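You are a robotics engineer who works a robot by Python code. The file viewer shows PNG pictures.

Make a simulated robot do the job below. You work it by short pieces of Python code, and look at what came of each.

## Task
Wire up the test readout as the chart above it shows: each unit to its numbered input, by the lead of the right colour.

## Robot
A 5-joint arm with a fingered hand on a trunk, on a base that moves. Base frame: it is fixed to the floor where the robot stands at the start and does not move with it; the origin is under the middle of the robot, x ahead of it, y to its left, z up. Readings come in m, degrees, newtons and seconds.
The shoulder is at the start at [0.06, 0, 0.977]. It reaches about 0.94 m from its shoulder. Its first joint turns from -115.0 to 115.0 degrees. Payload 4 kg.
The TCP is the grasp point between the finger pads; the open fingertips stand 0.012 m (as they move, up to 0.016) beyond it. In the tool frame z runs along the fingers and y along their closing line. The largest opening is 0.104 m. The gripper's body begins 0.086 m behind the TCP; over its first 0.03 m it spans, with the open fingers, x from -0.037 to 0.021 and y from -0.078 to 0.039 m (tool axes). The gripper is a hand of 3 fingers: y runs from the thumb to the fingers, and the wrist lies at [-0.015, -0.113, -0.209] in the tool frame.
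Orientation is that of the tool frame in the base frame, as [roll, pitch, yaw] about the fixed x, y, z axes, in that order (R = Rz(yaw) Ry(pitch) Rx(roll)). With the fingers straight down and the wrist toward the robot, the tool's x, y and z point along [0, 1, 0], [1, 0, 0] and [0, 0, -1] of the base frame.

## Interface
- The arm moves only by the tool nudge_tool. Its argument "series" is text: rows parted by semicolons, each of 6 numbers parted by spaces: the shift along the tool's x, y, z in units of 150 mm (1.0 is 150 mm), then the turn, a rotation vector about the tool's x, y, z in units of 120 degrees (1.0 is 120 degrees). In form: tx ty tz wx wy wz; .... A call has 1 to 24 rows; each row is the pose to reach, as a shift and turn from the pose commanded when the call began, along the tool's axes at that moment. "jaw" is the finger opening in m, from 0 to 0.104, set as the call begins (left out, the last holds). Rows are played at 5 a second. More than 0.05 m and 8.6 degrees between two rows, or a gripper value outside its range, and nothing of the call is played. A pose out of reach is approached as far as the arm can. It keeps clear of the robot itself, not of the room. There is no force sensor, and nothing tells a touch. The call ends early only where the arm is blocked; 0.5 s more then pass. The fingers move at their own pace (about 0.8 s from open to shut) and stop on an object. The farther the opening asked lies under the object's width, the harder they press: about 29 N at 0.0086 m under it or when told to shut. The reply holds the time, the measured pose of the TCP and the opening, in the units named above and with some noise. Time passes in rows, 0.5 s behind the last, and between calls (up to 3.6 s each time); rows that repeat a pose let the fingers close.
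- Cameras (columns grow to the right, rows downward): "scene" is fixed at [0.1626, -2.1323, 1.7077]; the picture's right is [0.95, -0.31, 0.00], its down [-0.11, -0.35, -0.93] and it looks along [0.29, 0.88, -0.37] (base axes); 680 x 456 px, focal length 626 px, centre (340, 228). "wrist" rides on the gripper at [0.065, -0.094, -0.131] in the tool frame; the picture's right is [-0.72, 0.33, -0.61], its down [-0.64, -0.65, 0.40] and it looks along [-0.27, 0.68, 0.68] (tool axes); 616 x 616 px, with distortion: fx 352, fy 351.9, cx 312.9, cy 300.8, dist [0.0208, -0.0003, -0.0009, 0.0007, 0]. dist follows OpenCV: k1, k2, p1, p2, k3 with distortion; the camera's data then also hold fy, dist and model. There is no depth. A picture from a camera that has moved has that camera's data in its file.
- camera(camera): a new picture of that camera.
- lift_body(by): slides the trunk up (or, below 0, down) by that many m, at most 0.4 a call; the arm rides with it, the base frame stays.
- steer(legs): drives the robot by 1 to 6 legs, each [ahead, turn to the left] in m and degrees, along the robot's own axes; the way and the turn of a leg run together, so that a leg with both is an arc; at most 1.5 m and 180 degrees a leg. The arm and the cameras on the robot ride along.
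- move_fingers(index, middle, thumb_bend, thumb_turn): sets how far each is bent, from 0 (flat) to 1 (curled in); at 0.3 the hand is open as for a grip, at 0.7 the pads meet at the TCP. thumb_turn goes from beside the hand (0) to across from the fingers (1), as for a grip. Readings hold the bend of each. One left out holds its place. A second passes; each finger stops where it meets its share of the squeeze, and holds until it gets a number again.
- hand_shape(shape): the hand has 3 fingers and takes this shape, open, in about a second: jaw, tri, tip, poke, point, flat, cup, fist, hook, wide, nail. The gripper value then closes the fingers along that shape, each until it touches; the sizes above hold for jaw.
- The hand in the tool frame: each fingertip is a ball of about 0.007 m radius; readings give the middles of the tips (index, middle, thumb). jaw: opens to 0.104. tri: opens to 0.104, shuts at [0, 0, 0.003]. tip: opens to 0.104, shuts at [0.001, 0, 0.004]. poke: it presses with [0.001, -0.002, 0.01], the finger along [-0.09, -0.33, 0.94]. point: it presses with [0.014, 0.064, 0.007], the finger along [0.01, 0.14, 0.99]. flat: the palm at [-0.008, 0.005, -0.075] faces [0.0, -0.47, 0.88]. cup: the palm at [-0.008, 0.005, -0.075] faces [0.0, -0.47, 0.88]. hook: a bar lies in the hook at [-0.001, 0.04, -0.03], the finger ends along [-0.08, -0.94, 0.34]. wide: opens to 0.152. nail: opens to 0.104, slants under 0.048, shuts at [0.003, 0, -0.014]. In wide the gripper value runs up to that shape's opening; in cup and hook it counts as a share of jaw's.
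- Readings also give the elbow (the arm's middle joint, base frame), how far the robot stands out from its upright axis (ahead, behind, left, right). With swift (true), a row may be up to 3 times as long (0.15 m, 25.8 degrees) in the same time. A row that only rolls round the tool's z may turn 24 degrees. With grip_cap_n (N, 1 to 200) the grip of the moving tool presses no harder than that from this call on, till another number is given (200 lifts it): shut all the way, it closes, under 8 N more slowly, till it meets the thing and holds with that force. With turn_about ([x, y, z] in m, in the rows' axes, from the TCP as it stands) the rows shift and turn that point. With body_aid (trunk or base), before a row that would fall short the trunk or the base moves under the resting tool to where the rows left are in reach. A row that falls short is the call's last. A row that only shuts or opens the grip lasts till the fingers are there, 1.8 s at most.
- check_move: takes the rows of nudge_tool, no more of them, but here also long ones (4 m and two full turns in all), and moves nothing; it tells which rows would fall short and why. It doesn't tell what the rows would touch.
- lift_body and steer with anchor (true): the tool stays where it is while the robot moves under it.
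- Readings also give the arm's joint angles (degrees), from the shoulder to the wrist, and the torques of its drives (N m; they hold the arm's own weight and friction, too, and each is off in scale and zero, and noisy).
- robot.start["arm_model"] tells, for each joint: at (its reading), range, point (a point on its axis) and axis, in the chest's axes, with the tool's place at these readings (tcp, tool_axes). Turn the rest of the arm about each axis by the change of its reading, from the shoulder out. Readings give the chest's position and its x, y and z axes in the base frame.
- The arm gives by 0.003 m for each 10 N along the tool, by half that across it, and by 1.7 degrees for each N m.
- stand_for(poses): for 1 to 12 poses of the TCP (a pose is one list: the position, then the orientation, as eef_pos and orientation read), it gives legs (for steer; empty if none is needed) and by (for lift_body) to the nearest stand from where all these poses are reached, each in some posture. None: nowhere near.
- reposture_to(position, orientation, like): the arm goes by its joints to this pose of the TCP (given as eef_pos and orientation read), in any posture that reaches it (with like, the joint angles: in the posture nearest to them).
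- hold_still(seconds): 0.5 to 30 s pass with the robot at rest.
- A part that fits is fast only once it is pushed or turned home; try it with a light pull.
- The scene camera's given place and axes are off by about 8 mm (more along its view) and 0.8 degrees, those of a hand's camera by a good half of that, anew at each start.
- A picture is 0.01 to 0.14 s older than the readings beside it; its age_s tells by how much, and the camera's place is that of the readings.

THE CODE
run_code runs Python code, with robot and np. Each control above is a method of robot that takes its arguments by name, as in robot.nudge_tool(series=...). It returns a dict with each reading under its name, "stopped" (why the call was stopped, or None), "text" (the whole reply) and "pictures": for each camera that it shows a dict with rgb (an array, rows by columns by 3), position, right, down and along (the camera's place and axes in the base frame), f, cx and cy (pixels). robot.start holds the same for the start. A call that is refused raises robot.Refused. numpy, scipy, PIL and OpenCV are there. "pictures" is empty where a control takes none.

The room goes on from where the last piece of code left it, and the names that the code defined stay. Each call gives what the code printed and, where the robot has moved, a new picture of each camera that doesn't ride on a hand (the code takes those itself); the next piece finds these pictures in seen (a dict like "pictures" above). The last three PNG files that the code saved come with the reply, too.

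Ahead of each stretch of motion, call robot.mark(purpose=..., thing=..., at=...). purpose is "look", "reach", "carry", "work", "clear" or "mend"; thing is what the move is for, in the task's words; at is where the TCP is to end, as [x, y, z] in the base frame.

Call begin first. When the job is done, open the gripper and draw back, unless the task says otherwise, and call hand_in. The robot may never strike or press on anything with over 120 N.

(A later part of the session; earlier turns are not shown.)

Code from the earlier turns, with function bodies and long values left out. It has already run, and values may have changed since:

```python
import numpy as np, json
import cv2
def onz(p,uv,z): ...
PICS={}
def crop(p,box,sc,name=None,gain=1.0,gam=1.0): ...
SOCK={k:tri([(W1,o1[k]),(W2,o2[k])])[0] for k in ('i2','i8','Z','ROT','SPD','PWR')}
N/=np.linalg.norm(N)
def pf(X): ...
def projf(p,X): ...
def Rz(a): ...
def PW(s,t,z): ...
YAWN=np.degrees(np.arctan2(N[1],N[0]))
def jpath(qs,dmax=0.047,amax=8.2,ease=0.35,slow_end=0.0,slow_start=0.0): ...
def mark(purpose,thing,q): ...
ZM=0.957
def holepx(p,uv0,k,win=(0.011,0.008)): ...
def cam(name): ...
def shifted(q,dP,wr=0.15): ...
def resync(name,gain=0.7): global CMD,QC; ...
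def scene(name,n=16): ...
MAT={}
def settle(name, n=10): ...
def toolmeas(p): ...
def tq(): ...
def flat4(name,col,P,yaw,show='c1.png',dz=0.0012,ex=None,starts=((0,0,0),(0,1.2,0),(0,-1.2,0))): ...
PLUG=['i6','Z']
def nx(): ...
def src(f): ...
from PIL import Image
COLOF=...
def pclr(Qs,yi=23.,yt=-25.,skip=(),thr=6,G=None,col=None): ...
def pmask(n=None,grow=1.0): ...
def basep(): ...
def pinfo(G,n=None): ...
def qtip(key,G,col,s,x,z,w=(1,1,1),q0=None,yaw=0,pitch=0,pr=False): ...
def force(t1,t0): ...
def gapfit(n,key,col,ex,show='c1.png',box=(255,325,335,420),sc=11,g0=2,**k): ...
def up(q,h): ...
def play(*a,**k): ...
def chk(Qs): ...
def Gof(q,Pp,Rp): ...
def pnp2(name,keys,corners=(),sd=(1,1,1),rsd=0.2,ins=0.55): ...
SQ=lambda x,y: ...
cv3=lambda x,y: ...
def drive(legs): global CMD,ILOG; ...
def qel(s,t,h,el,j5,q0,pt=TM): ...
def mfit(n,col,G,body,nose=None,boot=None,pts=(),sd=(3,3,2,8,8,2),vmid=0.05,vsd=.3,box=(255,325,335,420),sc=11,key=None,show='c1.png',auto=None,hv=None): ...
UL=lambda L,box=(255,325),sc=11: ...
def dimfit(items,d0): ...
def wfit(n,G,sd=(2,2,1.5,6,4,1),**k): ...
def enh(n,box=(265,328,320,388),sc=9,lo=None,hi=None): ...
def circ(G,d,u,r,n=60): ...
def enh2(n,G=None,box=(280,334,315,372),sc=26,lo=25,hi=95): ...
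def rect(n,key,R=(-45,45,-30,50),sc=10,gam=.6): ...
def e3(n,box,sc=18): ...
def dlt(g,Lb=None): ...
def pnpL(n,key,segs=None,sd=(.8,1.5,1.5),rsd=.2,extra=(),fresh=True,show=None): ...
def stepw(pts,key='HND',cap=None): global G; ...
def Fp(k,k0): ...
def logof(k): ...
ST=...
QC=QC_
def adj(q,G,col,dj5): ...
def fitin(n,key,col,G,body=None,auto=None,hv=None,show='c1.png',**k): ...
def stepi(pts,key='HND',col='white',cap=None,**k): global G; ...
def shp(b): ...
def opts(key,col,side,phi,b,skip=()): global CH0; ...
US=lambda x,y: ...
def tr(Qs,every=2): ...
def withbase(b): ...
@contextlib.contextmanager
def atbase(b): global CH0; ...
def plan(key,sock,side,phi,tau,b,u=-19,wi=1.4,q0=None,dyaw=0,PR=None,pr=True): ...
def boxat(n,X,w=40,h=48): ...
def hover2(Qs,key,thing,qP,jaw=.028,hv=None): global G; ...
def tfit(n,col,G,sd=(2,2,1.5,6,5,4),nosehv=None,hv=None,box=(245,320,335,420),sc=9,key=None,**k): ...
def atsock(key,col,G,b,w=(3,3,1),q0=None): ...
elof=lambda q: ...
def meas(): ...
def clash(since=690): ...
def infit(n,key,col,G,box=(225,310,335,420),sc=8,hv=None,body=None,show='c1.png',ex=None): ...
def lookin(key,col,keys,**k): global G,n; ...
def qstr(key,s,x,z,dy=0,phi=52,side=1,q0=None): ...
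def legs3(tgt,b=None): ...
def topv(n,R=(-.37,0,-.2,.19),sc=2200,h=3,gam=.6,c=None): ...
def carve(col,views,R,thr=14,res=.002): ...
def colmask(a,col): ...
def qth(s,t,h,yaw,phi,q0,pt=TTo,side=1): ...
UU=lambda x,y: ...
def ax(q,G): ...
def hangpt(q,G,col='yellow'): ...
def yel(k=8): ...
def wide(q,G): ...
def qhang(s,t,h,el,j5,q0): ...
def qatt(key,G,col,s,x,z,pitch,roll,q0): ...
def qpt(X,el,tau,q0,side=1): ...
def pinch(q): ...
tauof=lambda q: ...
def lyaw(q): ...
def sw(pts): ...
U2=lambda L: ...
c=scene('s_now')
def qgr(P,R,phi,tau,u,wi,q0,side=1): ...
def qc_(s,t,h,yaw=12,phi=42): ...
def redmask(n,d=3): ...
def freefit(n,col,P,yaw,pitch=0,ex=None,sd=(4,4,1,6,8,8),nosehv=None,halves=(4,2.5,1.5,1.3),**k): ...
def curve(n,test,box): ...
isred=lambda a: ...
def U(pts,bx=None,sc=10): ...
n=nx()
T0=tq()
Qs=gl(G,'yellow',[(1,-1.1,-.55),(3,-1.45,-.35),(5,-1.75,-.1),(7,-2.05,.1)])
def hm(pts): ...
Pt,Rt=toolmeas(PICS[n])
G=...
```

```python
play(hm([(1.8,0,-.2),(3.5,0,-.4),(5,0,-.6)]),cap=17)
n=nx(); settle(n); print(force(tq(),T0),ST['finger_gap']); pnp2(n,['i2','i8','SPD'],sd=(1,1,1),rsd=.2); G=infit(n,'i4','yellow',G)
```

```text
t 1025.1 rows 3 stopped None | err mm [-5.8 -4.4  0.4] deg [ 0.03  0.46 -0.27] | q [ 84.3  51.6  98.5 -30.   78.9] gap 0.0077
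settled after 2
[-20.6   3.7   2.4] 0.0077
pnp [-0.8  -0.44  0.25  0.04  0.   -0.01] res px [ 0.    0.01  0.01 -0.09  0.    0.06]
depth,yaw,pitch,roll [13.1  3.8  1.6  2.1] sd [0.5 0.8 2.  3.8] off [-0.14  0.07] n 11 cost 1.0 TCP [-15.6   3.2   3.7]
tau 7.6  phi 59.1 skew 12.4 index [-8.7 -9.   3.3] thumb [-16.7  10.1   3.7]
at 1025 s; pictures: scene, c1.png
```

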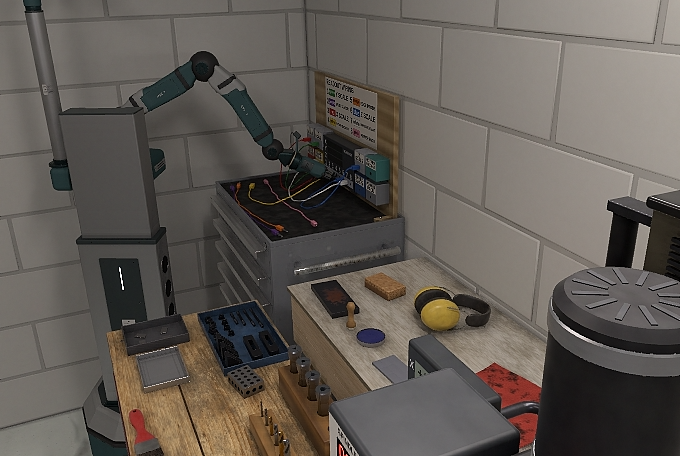

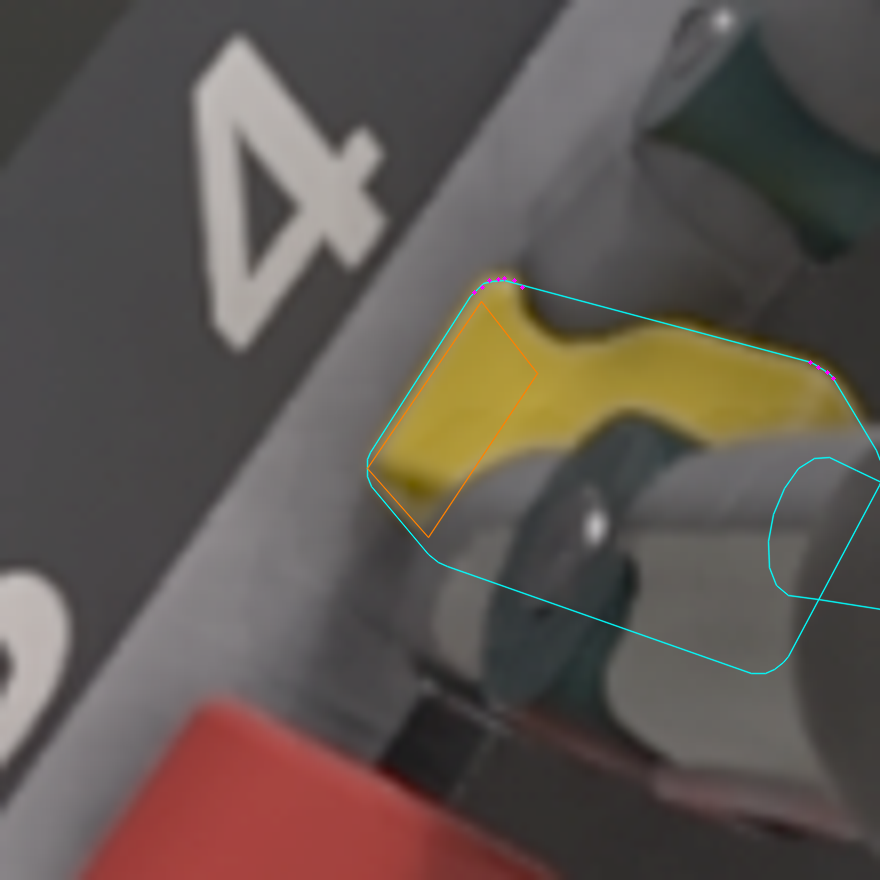

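```python
play(hm([(-4,.8,.3),(-8,1.8,.7),(-10.5,2.5,1),(-12,2.5,1)]),cap=12)
n=nx(); settle(n); print(force(tq(),T0),ST['finger_gap']); pnp2(n,['i2','i8','SPD'],sd=(1,1,1),rsd=.2); G=infit(n,'i4','yellow',G)
```

```text
t 1026.4 rows 4 stopped None | err mm [ 2.7 -1.5  0.3] deg [-0.18  0.01  0.09] | q [ 84.6  51.1  99.7 -31.2  78.6] gap 0.0084
settled after 2
[ 3.9 -3.5  0.5] 0.0084
pnp [-0.18 -0.3   0.32 -0.   -0.   -0.07] res px [-0.   -0.   -0.02 -0.02  0.03  0.01]
depth,yaw,pitch,roll [12.6  4.2  1.   2.9] sd [0.4 0.7 1.5 2.6] off [-0.36  0.18] n 17 cost 3.2 TCP [-17.4   3.6   4.3]
tau 6.3  phi 58.8 skew 11.9 index [-11.7 -10.8   1.5] thumb [-17.2  10.6   4.8]
at 1026 s; pictures: scene, c1.png
```

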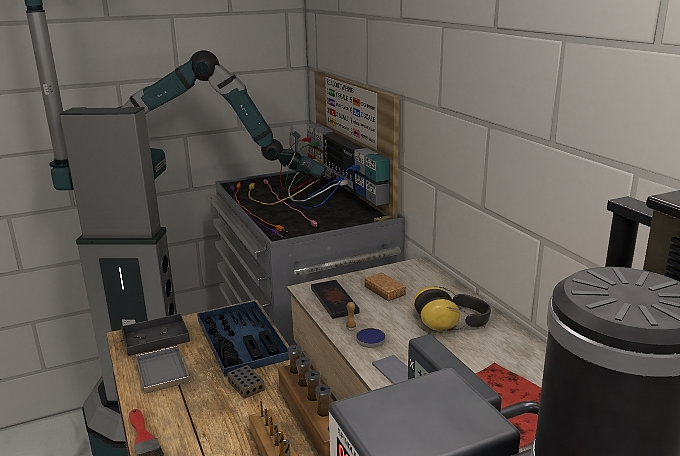

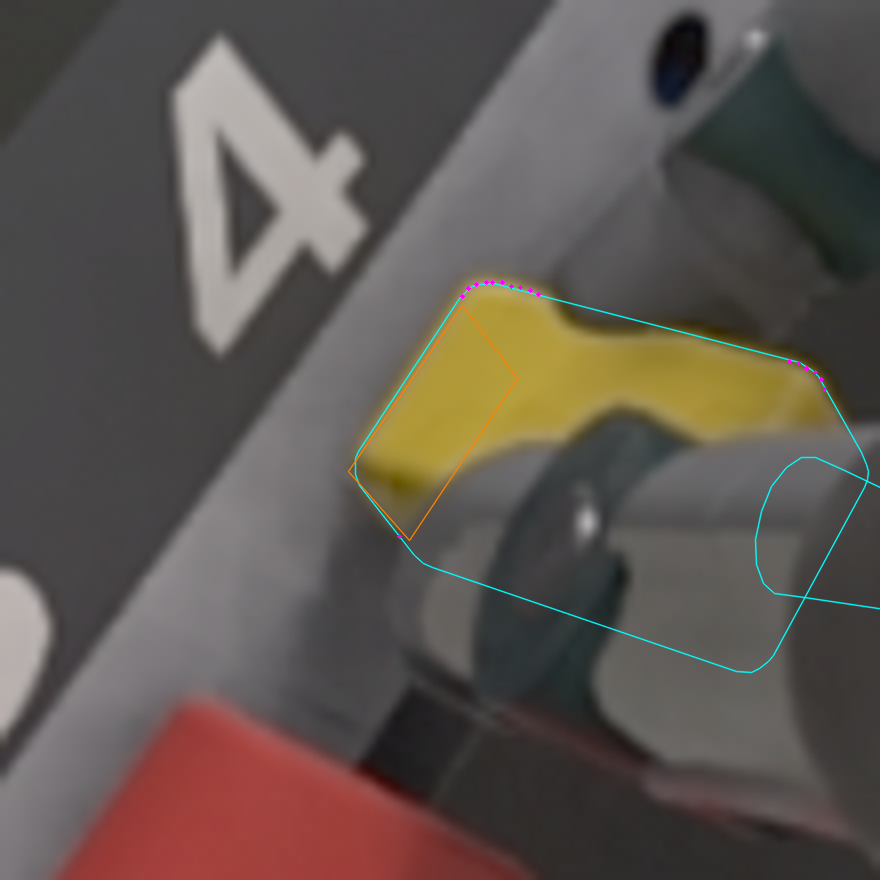

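```python
mark('clear','yellow lead in input 4',up(QC,50))
play(hm([(2,-1,0)])); play([QC],jaw=.018,cap=5)
Qs=hm([(-3,.5,6),(-10,2,18),(-24,5,36),(-45,6,52)]); PLUG['i4']='yellow' if isinstance(PLUG,dict) else None
print(PLUG,COLOF.get('i4')); print(pclr(Qs,16,-18,thr=3))
play(Qs)
n=nx(); settle(n); pnp2(n,['i2','i5','i8'],sd=(1,1,1),rsd=.3)
Gs=gapfit(n,'i4','yellow',pmask(n)|redmask(n,1),g0=.3,box=boxat(n,SOCK['i4']-N*.012,45,45),sc=10)
c=scene('s_now'); crop(dict(rgb=c['rgb']),(215,130,375,250),8,'c2.png',gam=.7)
```

```text
t 1027.1 rows 1 stopped None | err mm [ 1.4 -2.2  0.2] deg [-0.21  0.03  0.03] | q [ 84.5  51.2  99.5 -31.1  78.6] gap 0.0081
t 1028.4 rows 1 stopped None | err mm [ 0.5 -1.2  0.3] deg [-0.02  0.18  0.12] | q [ 84.4  51.1  99.7 -31.   78.7] gap 0.0183
Traceback (most recent call last):
  File "code837", line 3, in <module>
    Qs=hm([(-3,.5,6),(-10,2,18),(-24,5,36),(-45,6,52)]); PLUG['i4']='yellow' if isinstance(PLUG,dict) else None
                                                         ~~~~^^^^^^
TypeError: list indices must be integers or slices, not str
at 1028 s; pictures: scene
```

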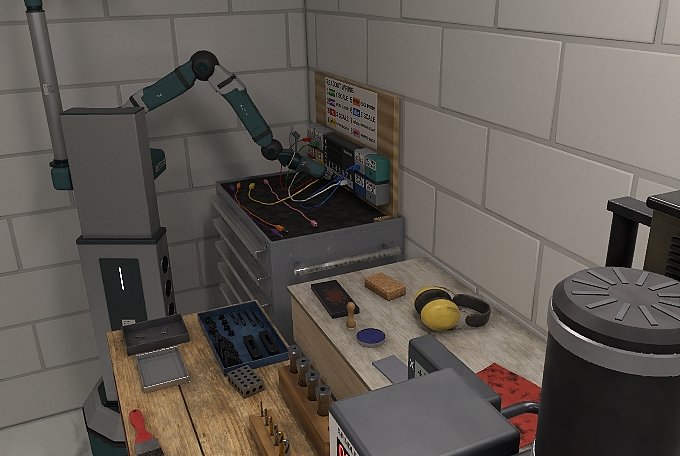

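```python
PLUG.append('i4'); print(PLUG,COLOF.get('i4')); print(pclr(Qs,16,-18,thr=3))
play(Qs)
n=nx(); settle(n); pnp2(n,['i2','i5','i8'],sd=(1,1,1),rsd=.3)
Gs=gapfit(n,'i4','yellow',pmask(n)|redmask(n,1),g0=.3,box=boxat(n,SOCK['i4']-N*.012,45,45),sc=10)
c=scene('s_now'); crop(dict(rgb=c['rgb']),(215,130,375,250),8,'c2.png',gam=.7)
```

```text
['i6', 'Z', 'i1', 'i3', 'Y', 'X', 'HND', 'i7', 'i4'] yellow
[(-0.3, 'th1', 'in i3', 0), (-0.0, 'idx1', 'in i4', 0), (2.1, 'th1', 'in i4', 0)]
t 1029.8 rows 4 stopped None | err mm [ 0.5 -1.3 -0.2] deg [-0.13  0.21 -0.  ] | q [ 86.4  40.  110.7 -30.9  77.7] gap 0.0193
pnp [ 0.06 -0.32 -0.06 -0.01 -0.   -0.03] res px [ 0.02  0.   -0.03 -0.02  0.02  0.02]
efit [-0.4 -0.3  0.1  1.4  1.2  1.6  0.1] sd [0.6 0.1 0.4 1.9 2.  0.6 0.1] n 45 0 rms px 0.13
tau 7.2  phi 58.3 skew 13.0 index [-55.5 -19.4  51.2] thumb [-64.5  11.7  55.2]
gap 0.7 [0.3 0.2] [1.6 1.2 1.4]
at 1030 s; pictures: scene, c1.png, c2.png
```

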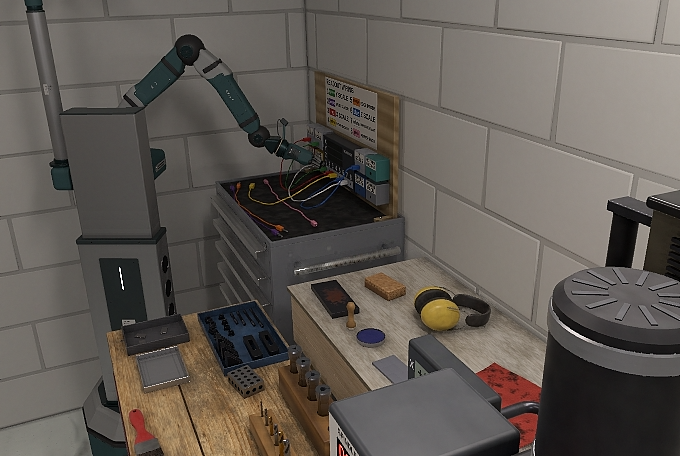

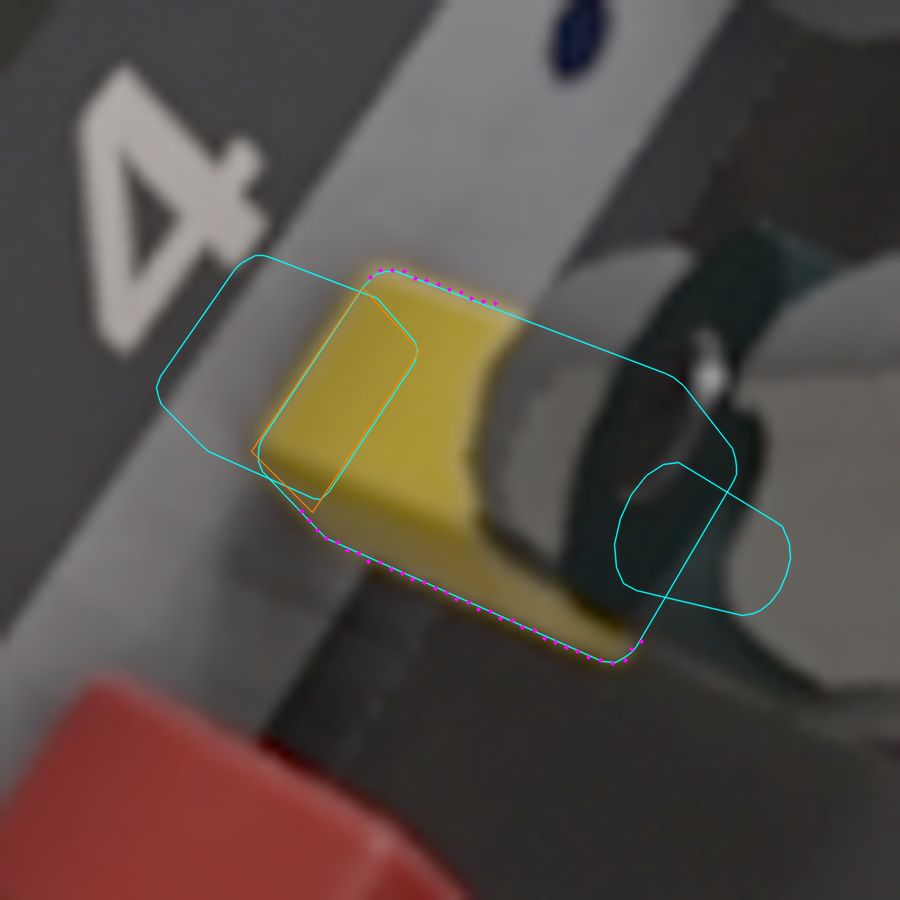

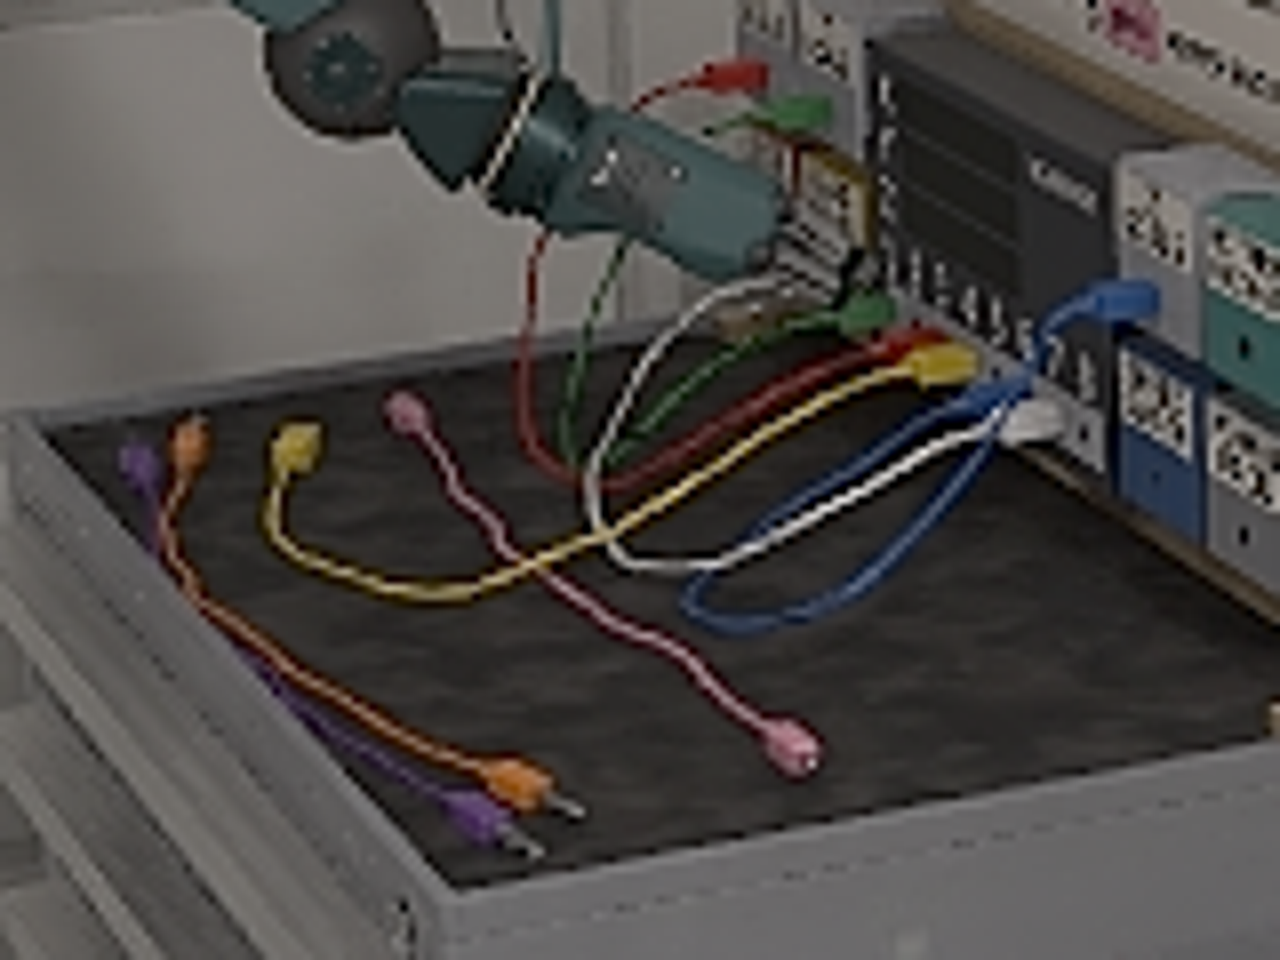

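```python
print(pf(onz(c,np.array([215+297/8,130+447/8]),ZM+.007)))
qM=qel(-.265,.03,125,48,58,QC); qA=qel(-.14,-.10,150,40,70,QC)
Qs=jpath([QC,qA,qM]); print(qM.round(0),len(Qs),pclr(Qs,21,-22,thr=8))
mark('reach','yellow lead, right plug',qM)
play(Qs,jaw=.028,cap=6.5)
n=nx(); settle(n); Image.fromarray(topv(n,R=(-.38,-.08,-.1,.2),sc=3200,h=7)).save('c2.png')
```

```text
[-0.2617  0.0648  0.9669]
!! qel [ 0.4 -0.   0.   1.2]
[ 77.  10. 146. -17.  58.] 7 []
t 1031.7 rows 7 stopped None | err mm [ 1.  -3.2  1.1] deg [-0.33  0.13  0.07] | q [ 77.1   9.7 146.  -16.5  57.5] gap 0.0276
settled after 2
at 1032 s; pictures: scene, c2.png
```

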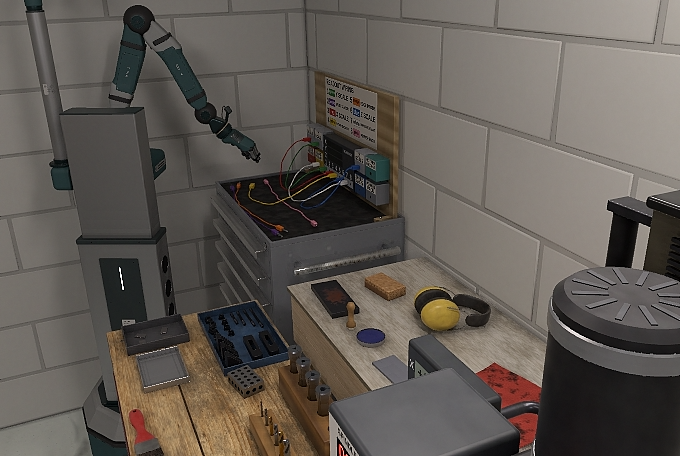

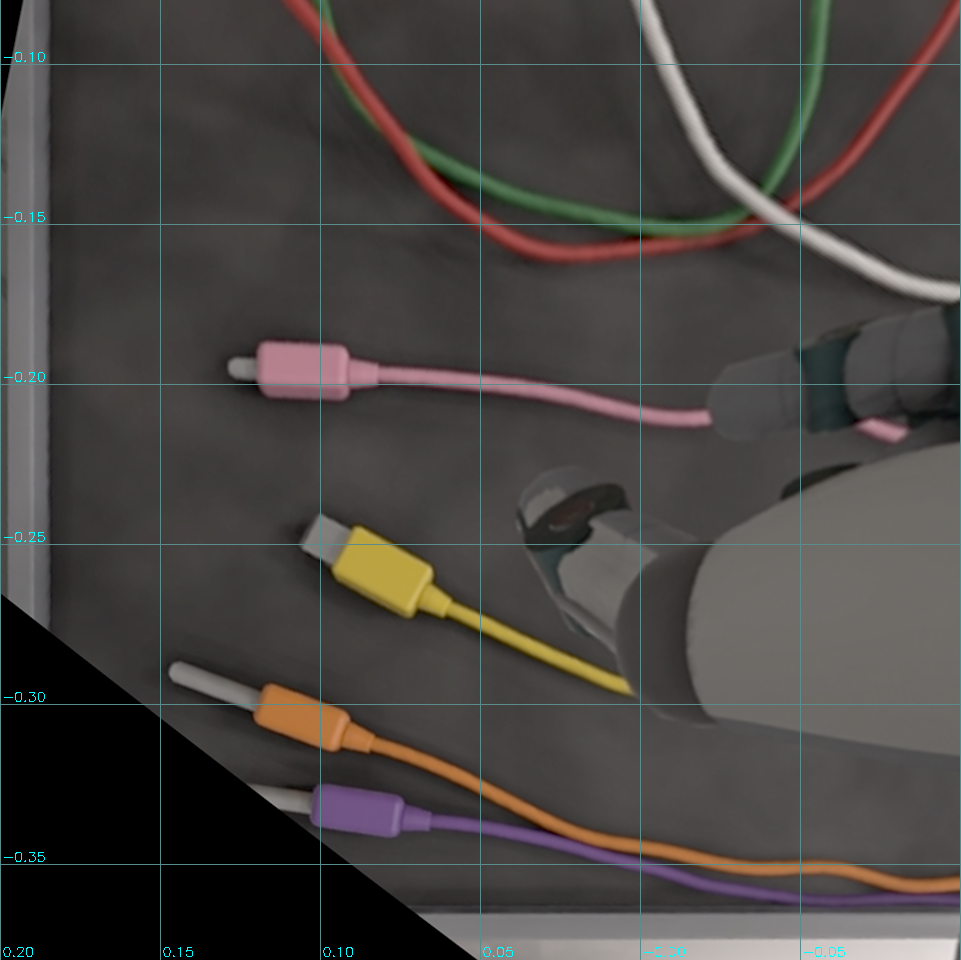

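```python
for key,(s_,t_,y_) in dict(yellowR=(-.252,.093,61),orangeL=(-.299,.12,68),purpleL=(-.331,.103,85),pinkL=(-.196,.12,89)).items():
    print(key,end=' '); _,MAT[key]=flat4(n,key[:-1],PW(s_,t_,ZM+.0072),YAWN+y_,ex=pmask(n),show='c1.png' if key=='yellowR' else None,starts=((0,0,0),))
b0=basep(); hd=np.radians(b0[2]); Py,yy=MAT['yellowR']
for d in (.2,.25,.3,.35):
    b=np.array([b0[0]-d*np.cos(hd),b0[1]-d*np.sin(hd),b0[2]])
    for phi,tau in ((52,5),(58,5)):
        with atbase(b):
            q=qgr(Py,Rz(yy),phi,tau,-19,1.3,[45,35,125,-40,60]); g=Gof(q,Py,Rz(yy)); print('d',d,q.round(0),'el %.0f'%elof(q),end=' '); pinfo(g)
            print('    ',[c_[:3] for c_ in pclr([q],21,-21,thr=2,skip=('yellowR',))],end=' ')
        atsock('ROT','yellow',g,b0,q0=[100,52,80,-15,q[4]])
```

```text
yellowR flat [-0.2522  0.0928] yaw 61.3 moved [-0.3  0.1] 0.3 rms 11.1
theta 133.7 nose down 9.5 left side down -39.2 front XHD [ -31.9 -102.4   89.1] index [-73.5 -40.3 114. ] thumb [-53.8  -2.4 122.4]
orangeL flat [-0.2994  0.1185] yaw 69.5 moved [-1.6 -0.1] 1.5 rms 9.7
theta 127.4 nose down 4.2 left side down -40.5 front XHD [ -57.8 -134.9   55. ] index [-86.1 -82.6 113.9] thumb [-61.1 -48.  122.3]
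purpleL flat [-0.331   0.1022] yaw 81.4 moved [-0.8 -0.1] -3.6 rms 10.8
theta 118.4 nose down -3.5 left side down -40.6 front XHD [ -87.4 -126.    37.6] index [-80.3 -91.9 113.9] thumb [-48.8 -63.2 122.3]
pinkL flat [-0.1954  0.1191] yaw 87.3 moved [-0.9 -0.6] -1.7 rms 12.2
theta 113.9 nose down -7.4 left side down -39.8 front XHD [  20.4 -115.6  120.8] index [-112.7   51.5  113.9] thumb [-78.3  76.8 122.3]
d 0.2 [ 50.  48. 128. -53.  69.] el 33 tau 5.0  phi 52.0 skew -6.2 index [-20.8 -21.6   0.6] thumb [-17.   21.5   4.9]
     [(0.7, 'idx1', 'mat')] socket q [103.  59.  63.   2.  69.] rpy err [ 0.4 -0.4  7.8] []
d 0.2 [ 50.  51. 129. -61.  73.] el 29 tau 5.0  phi 58.0 skew -7.9 index [-21.5 -21.6   0.5] thumb [-16.3  21.5   4.8]
     [(0.7, 'idx1', 'mat')] socket q [103.  58.  67.  -6.  74.] rpy err [ 0.3 -0.3  7.9] []
d 0.25 [ 46.  49. 122. -48.  69.] el 33 tau 5.0  phi 52.0 skew -2.5 index [-19.4 -21.7   0.6] thumb [-18.4  21.6   4.9]
     [(0.7, 'idx1', 'mat')] socket q [103.  58.  64.   1.  69.] rpy err [ 0.2 -0.2  4.3] []
d 0.25 [ 46.  52. 122. -56.  73.] el 29 tau 5.0  phi 58.0 skew -4.2 index [-20.  -21.7   0.5] thumb [-17.7  21.6   4.8]
     [(0.7, 'idx1', 'mat')] socket q [103.  58.  67.  -7.  74.] rpy err [ 0.2 -0.2  4.3] []
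d 0.3 [ 43.  51. 114. -43.  69.] el 33 tau 5.0  phi 52.0 skew 0.8 index [-18.2 -21.7   0.6] thumb [-19.6  21.6   4.9]
     [(0.7, 'idx1', 'mat')] socket q [103.  58.  64.   1.  69.] rpy err [ 0.1 -0.1  1.1] []
d 0.3 [ 42.  54. 115. -51.  74.] el 28 tau 5.0  phi 58.0 skew -1.0 index [-18.8 -21.7   0.5] thumb [-19.   21.6   4.8]
     [(0.7, 'idx1', 'mat')] socket q [103.  58.  68.  -7.  74.] rpy err [ 0.1 -0.   1.2] []
d 0.35 [ 40.  54. 106. -38.  69.] el 33 tau 5.0  phi 52.0 skew 3.6 index [-17.1 -21.6   0.6] thumb [-20.7  21.5   4.9]
     [(0.7, 'idx1', 'mat')] socket q [103.  58.  65.   0.  69.] rpy err [-0.1  0.1 -1.6] []
d 0.35 [ 40.  56. 107. -45.  74.] el 28 tau 5.0  phi 58.0 skew 1.9 index [-17.7 -21.6   0.5] thumb [-20.1  21.6   4.8]
     [(0.7, 'idx1', 'mat')] socket q [103.  58.  68.  -8.  74.] rpy err [-0.1  0.1 -1.7] []
at 1032 s; pictures: c1.png
```

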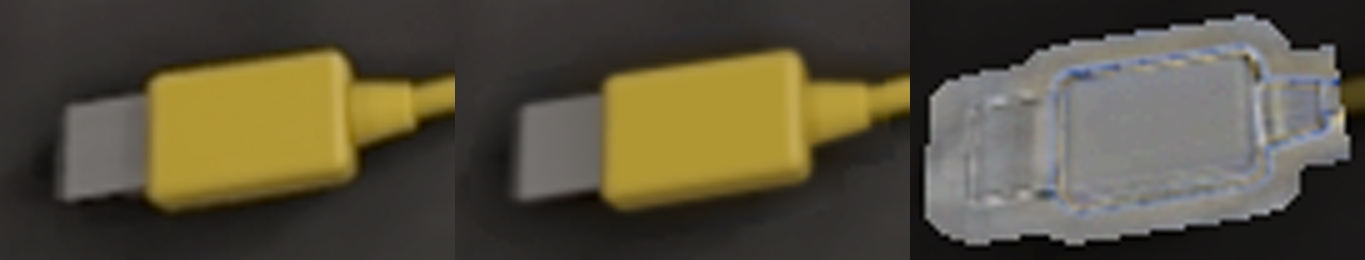

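```python
FL2b=basep().copy()
drive([[-.33,0]])
qP=qgr(Py,Rz(yy),54,4,-19,1.3,[42,52,112,-45,70]); pinfo(Gof(qP,Py,Rz(yy)))
qH=up(qP,20); qA=shifted(up(qP,75),-Rz(yy)@[.04,0,0])
Qs=jpath([QC,qA,qH],slow_end=.012); print(len(Qs),pclr(Qs,21,-22,thr=6)); print(chk(Qs)[:60])
n=hover2(Qs,'yellowR','yellow lead, right plug',qP)
```

```text
1033.9 stopped None base [-0.8618 -0.2597 63.1897] err [ 2.3 -1.7  0.9]
tau 4.0  phi 54.0 skew 2.2 index [-17.6 -21.7   0.7] thumb [-20.2  21.6   4.2]
11 []
every row is in reach
fingertips at the last pose, as now be
t 1036.5 rows 11 stopped None | err mm [ 1.2 -2.1 -1.4] deg [-0.18  0.12 -0.07] | q [ 41.   51.  111.3 -41.6  69.8] gap 0.0276
settled after 5
w522 [[0.0002, 0.0212, 0.0041], [-0.0091, -0.0037, -0.047], [0.0001, -0.0223, 0.0031]]
flat [-0.2522  0.093 ] yaw 61.2 moved [0.1 0.1] -0.1 rms 14.8
theta 142.4 nose down 41.9 left side down -32.8 front XHD [ -5.  -20.1  26. ] index [-19.3 -23.8  19.5] thumb [-21.8  19.5  23.1]
efit [-0.1 -0.1  0.   0.   0.   0.3  0. ] sd [0.7 0.3 0.5 3.  2.9 1.8 0.2] n 33 0 rms px 0.10
tau 4.0  phi 53.9 skew 1.9 index [-19.3 -23.7  19.5] thumb [-21.7  19.6  23.1]
[61.5  0.   0. ] [-0.2522  0.0929  0.0073]
at 1036 s; pictures: scene, c2.png, c1.png
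```

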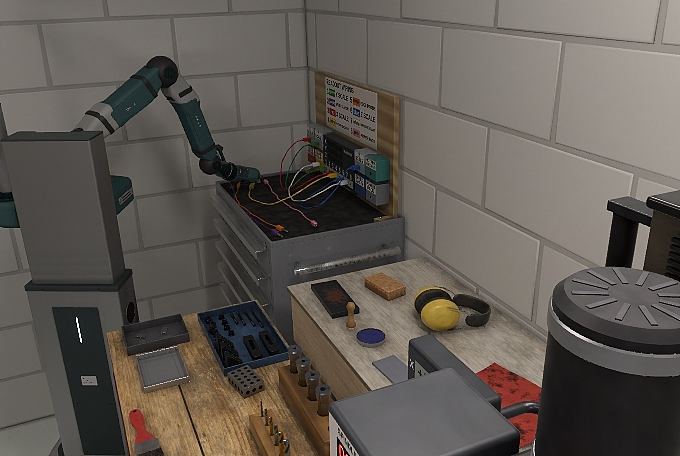

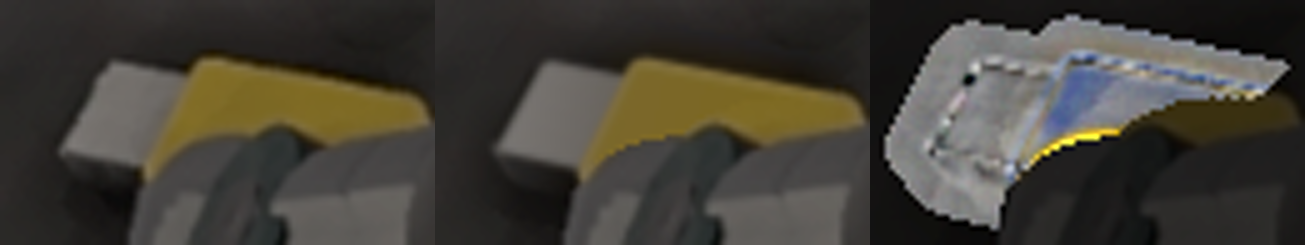

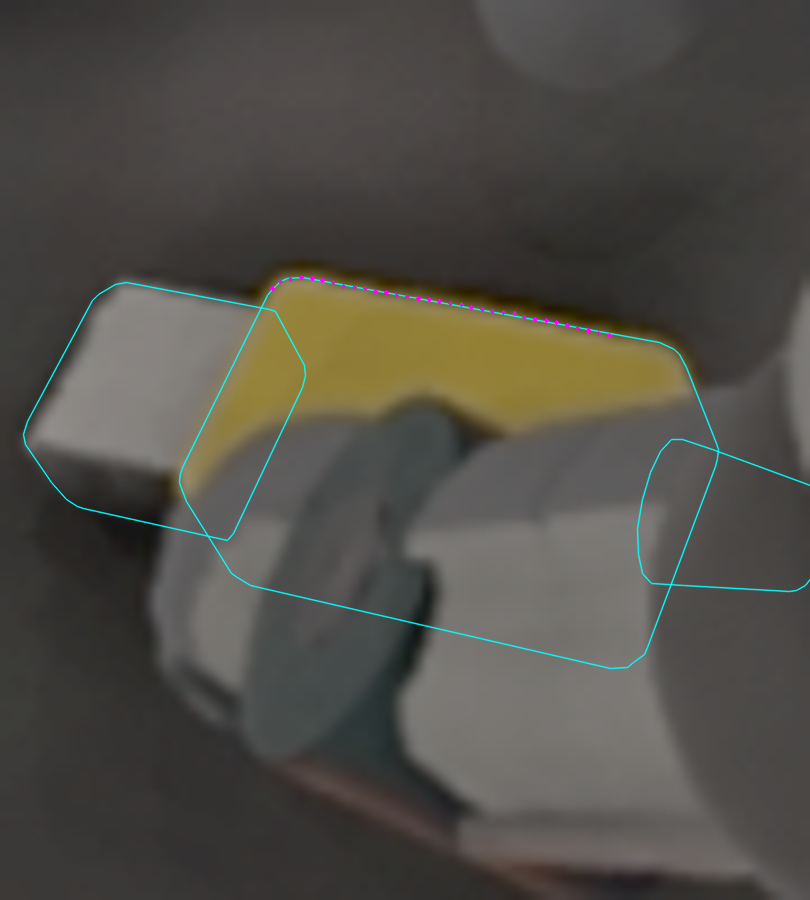

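```python
resync(n,1); Py,yy=MAT['yellowR']
qP=qgr(Py,Rz(yy),54,3,-19,.9,QC); g=Gof(qP,Py,Rz(yy)); pinfo(g)
play([up(qP,9),up(qP,2),qP],jaw=.024,cap=6.5); play([qP],jaw=0,cap=6.5)
n=nx(); settle(n); G=tfit(n,'yellow',g,sd=(2,2,1,4,4,3)); print(ST['finger_gap'])
atsock('ROT','yellow',G,FL2b,q0=[100,52,80,-15,qP[4]])
```

```text
tau 3.0  phi 54.0 skew 2.8 index [-17.4 -21.7   0.4] thumb [-20.4  21.6   3.2]
t 1037.6 rows 3 stopped None | err mm [-1.1  0.7  0.5] deg [-0.05  0.04  0.1 ] | q [ 40.7  54.2 110.1 -44.3  69. ] gap 0.0214
t 1038.9 rows 1 stopped None | err mm [-1.  -0.7 -0.2] deg [-0.05  0.04  0.05] | q [ 40.8  54.2 110.1 -44.3  69. ] gap 0.0081
tfit [-0.7 -0.   0.4  0.4  2.   2.4  0.1] sd [0.3 0.4 0.6 2.3 1.5 1.  0.2] n 36 0 rms px 0.18
tau 2.6  phi 56.1 skew 0.5 index [-17.1 -13.9  -0. ] thumb [-18.4  13.1   2.2]
0.0081
socket q [103.  58.  67.  -7.  70.] rpy err [ 0.  -0.   1.1] []
at 1039 s; pictures: scene, c1.png
```

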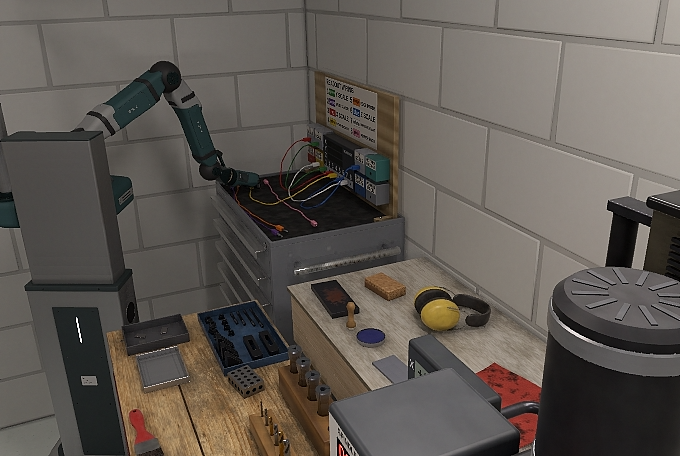

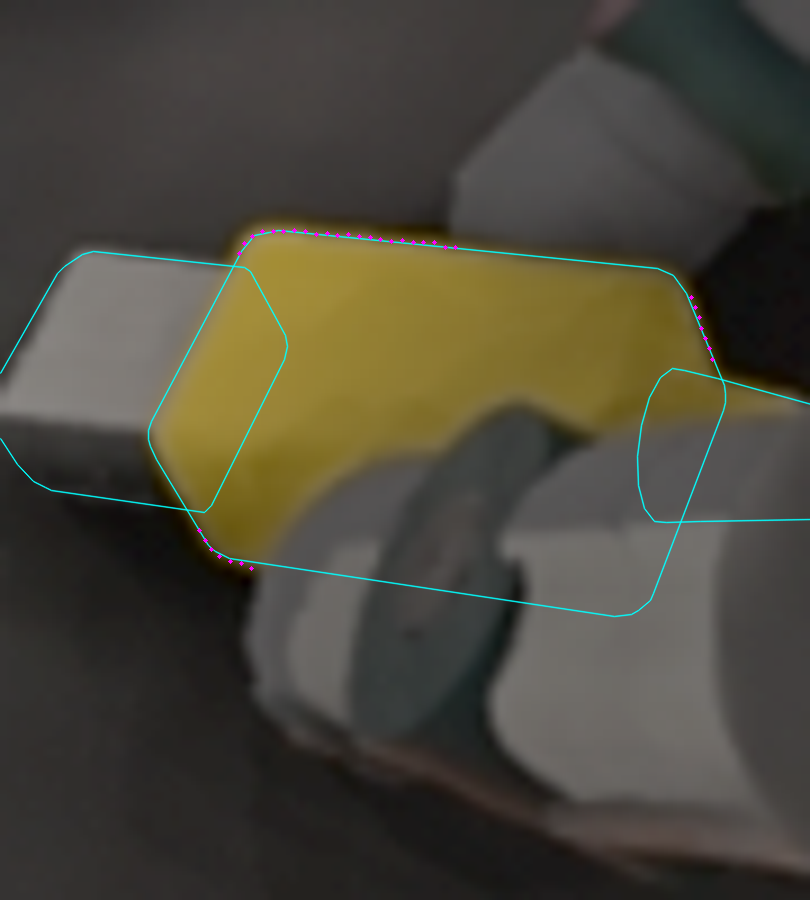

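```python
MAT.pop('yellowR')
qA=qel(-.262,.07,80,31,70,QC); qB=qel(-.265,-.02,160,31,70,qA); qC=qel(-.27,-.12,200,31,70,qB)
Qs=[up(QC,6),up(QC,18)]+jpath([up(QC,18),qA,qB,qC],dmax=.04); print(len(Qs),qC.round(0),pclr(Qs,14,-14,thr=5,G=G,col='yellow')); print(chk(Qs)[:40])
mark('carry','yellow lead, right plug to the rotary encoder',qC)
play(Qs); drive([[.165,0]])
n=nx(); settle(n); G=tfit(n,'yellow',G,sd=(2,2,1,4,5,3))
c=scene('s_now',8); crop(dict(rgb=c['rgb']),(215,110,375,240),7,'c2.png',gam=.7)
```

```text
11 [ 59.  18. 129. -27.  70.] []
every row is in reach
fingertips at the 
t 1041.6 rows 11 stopped None | err mm [0.1 2.1 0. ] deg [ 0.01 -0.03  0.19] | q [ 58.7  18.5 129.1 -26.7  70. ] gap 0.0088
1043.3 stopped None base [-0.7846 -0.1103 63.2897] err [ 0.5  1.5 -1.7]
settled after 3
tfit [-0.1  0.   0.6  2.3 -0.5 -0.7  0.1] sd [0.3 0.4 0.6 2.3 1.6 1.  0.1] n 36 0 rms px 0.20
tau 0.3  phi 55.5 skew 1.2 index [-16.8 -13.9  -0.6] thumb [-19.4  12.6   1. ]
at 1044 s; pictures: scene, c1.png, c2.png
```

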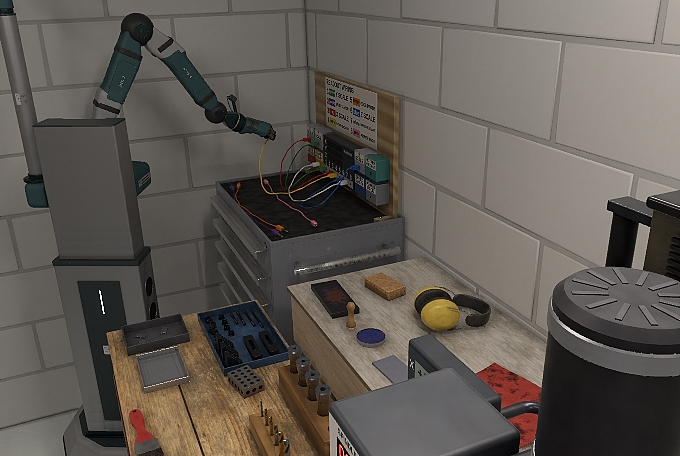

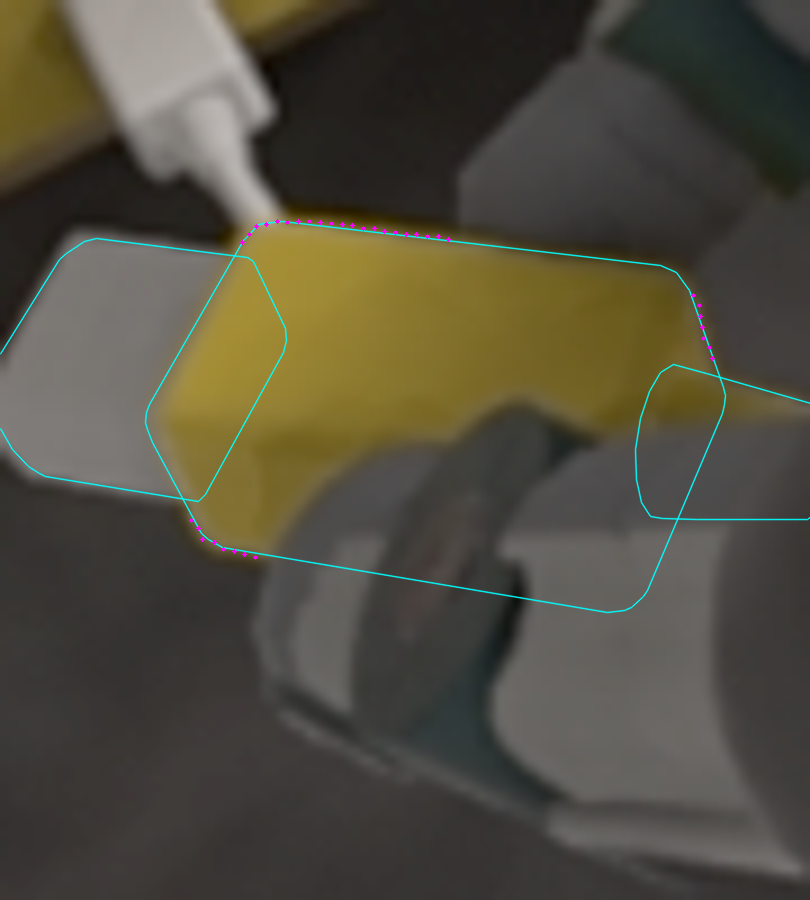

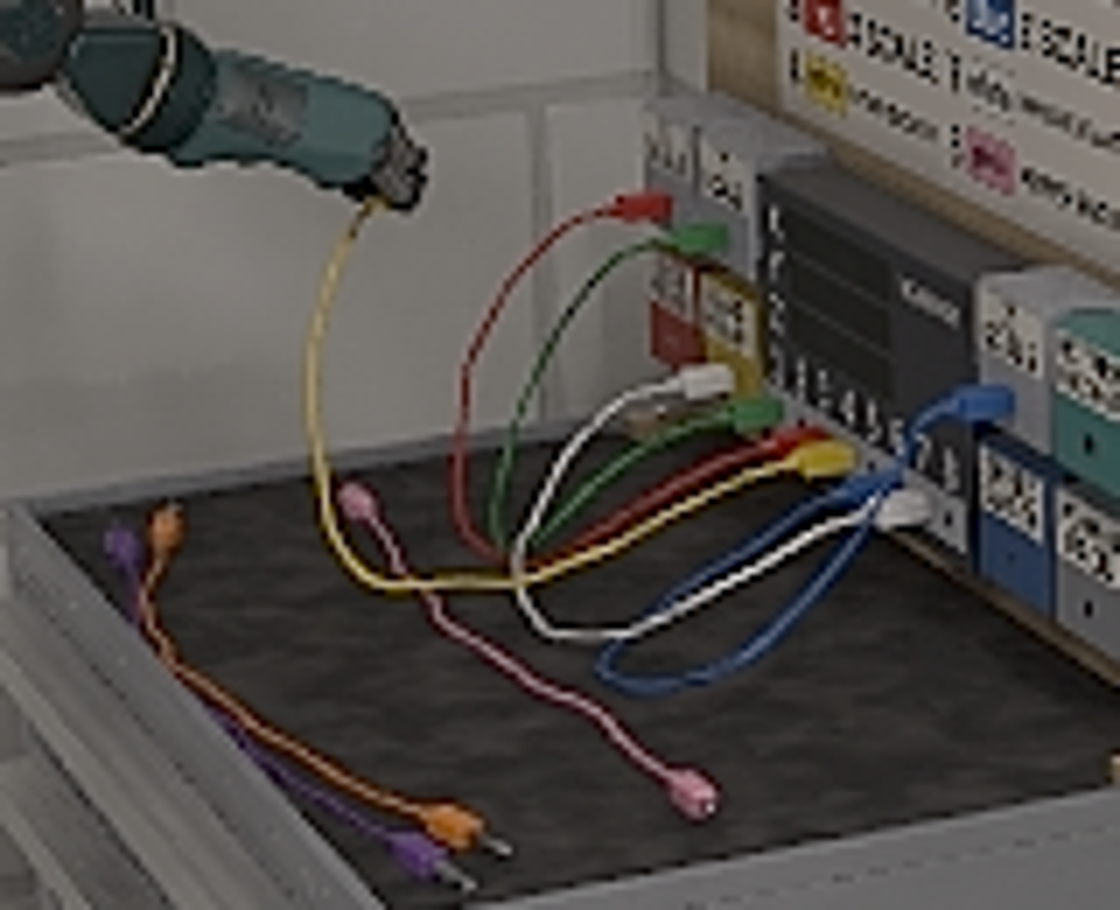

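```python
qC=qel(-.25,-.20,215,31,70,QC); Qs=jpath([QC,qC],dmax=.042); print(qC.round(0),len(Qs)); print(chk(Qs)[:40])
play(Qs); drive([[.160,0]])
qS=qtip('ROT',G,'yellow',-11,0,0,w=(3,3,1),q0=[103,58,67,-7,70],pr=True); q2=qtip('ROT',G,'yellow',-55,0,14,w=(3,3,1),q0=qS); q1=qel(-.14,-.27,205,31,70,QC)
Qs=jpath([QC,q1,q2,qS],dmax=.042,slow_end=.01); print(len(Qs),pclr(Qs,14,-14,thr=6,G=G,col='yellow')); print(chk(Qs)[:300])
```

```text
[ 83.  11. 137. -27.  70.] 7
every row is in reach
fingertips at the 
t 1046.0 rows 7 stopped None | err mm [1.8 0.7 0.4] deg [-0.14 -0.04  0.42] | q [ 83.2  11.3 136.5 -26.9  69.8] gap 0.0093
1047.9 stopped None base [-0.7141  0.032  63.1897] err [1.  1.5 0.7]
[103.2  55.2  74.  -12.1  67.9] [ 0. -0.  1.]
12 []
every row is in reach
fingertips at the last pose, as now bent (base frame): [[0.803, -0.33, 1.11], [0.749, -0.322, 1.136], [0.799, -0.304, 1.11]]
at 1049 s; pictures: scene
```

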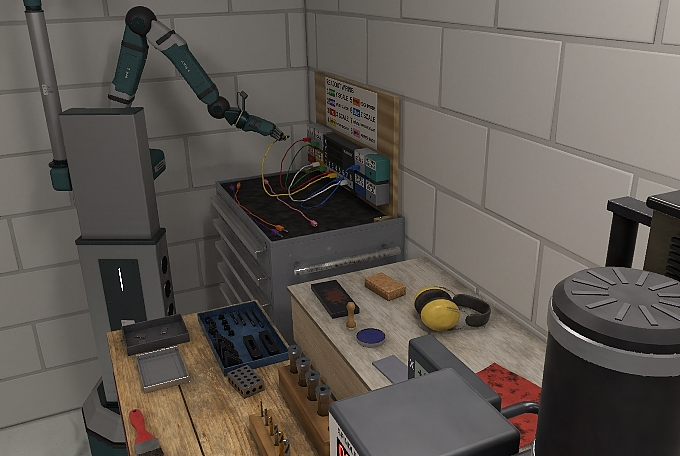

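```python
mark('carry','yellow lead, right plug to the rotary encoder',qS)
play(Qs); T0=tq(); n=nx(); settle(n); cw=cam(n)
im=np.array(crop(PICS[n],(100,150,460,560),2.8,gam=.6))
for k in ('ROT','PWR','SPD'):
    a=(projf(cw,SOCK[k])[0]-[100,150]+.5)*2.8; cv2.circle(im,(int(a[0]),int(a[1])),3,(255,0,255),-1)
Image.fromarray(im).save('c2.png'); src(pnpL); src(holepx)
```

```text
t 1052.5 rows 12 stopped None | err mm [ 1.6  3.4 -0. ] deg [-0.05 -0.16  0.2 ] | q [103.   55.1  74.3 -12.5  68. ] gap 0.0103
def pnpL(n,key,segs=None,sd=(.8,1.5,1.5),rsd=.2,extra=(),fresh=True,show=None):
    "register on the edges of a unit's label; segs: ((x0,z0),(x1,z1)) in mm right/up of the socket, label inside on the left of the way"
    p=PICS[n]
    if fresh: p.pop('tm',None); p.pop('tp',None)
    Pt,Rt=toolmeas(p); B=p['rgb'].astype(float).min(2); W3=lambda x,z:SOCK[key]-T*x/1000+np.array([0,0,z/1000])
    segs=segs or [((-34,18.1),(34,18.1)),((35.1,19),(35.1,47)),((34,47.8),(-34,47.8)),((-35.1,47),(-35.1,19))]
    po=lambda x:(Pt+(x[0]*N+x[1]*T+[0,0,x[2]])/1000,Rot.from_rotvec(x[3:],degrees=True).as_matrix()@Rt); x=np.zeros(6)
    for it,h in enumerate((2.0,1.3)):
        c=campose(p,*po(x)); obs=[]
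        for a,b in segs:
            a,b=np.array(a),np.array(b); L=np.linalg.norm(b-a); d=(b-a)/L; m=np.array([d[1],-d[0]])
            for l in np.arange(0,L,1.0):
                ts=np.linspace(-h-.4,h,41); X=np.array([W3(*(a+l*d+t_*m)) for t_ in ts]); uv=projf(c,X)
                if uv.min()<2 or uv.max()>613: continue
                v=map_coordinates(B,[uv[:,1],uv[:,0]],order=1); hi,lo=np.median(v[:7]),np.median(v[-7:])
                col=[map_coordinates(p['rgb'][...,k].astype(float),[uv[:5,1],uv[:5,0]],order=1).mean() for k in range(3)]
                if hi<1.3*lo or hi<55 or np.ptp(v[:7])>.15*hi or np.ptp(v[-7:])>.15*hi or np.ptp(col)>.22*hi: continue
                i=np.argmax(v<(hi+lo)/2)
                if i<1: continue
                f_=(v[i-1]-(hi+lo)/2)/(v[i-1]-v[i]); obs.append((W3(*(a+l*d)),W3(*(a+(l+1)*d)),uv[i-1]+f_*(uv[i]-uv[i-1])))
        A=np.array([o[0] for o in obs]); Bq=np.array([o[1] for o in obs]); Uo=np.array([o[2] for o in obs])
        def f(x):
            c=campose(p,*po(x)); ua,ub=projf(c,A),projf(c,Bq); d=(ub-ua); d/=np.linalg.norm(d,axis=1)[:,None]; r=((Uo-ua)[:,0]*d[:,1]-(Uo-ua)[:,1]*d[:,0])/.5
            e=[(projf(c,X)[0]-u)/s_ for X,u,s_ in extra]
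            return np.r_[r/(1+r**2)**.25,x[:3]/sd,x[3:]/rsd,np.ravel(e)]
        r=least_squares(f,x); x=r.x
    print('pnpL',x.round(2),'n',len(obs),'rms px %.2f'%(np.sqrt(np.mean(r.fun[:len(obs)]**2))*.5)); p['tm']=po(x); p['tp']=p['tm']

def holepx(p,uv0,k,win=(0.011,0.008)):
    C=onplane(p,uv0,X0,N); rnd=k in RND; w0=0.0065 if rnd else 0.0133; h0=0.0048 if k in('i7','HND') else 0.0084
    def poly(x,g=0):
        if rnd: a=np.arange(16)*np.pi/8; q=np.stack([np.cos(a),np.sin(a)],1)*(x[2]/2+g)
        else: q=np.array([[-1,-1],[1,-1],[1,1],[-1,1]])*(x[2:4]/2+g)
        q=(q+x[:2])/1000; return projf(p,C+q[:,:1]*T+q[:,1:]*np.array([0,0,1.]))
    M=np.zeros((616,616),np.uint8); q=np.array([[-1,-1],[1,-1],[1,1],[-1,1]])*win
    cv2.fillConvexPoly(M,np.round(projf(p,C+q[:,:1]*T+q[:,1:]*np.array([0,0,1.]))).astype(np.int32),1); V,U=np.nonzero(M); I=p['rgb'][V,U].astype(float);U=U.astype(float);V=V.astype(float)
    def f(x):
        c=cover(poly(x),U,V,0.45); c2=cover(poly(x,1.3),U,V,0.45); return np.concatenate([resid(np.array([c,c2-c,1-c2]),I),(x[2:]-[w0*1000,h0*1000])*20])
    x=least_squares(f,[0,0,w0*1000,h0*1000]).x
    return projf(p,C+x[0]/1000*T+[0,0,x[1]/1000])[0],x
at 1053 s; pictures: scene, c2.png
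```

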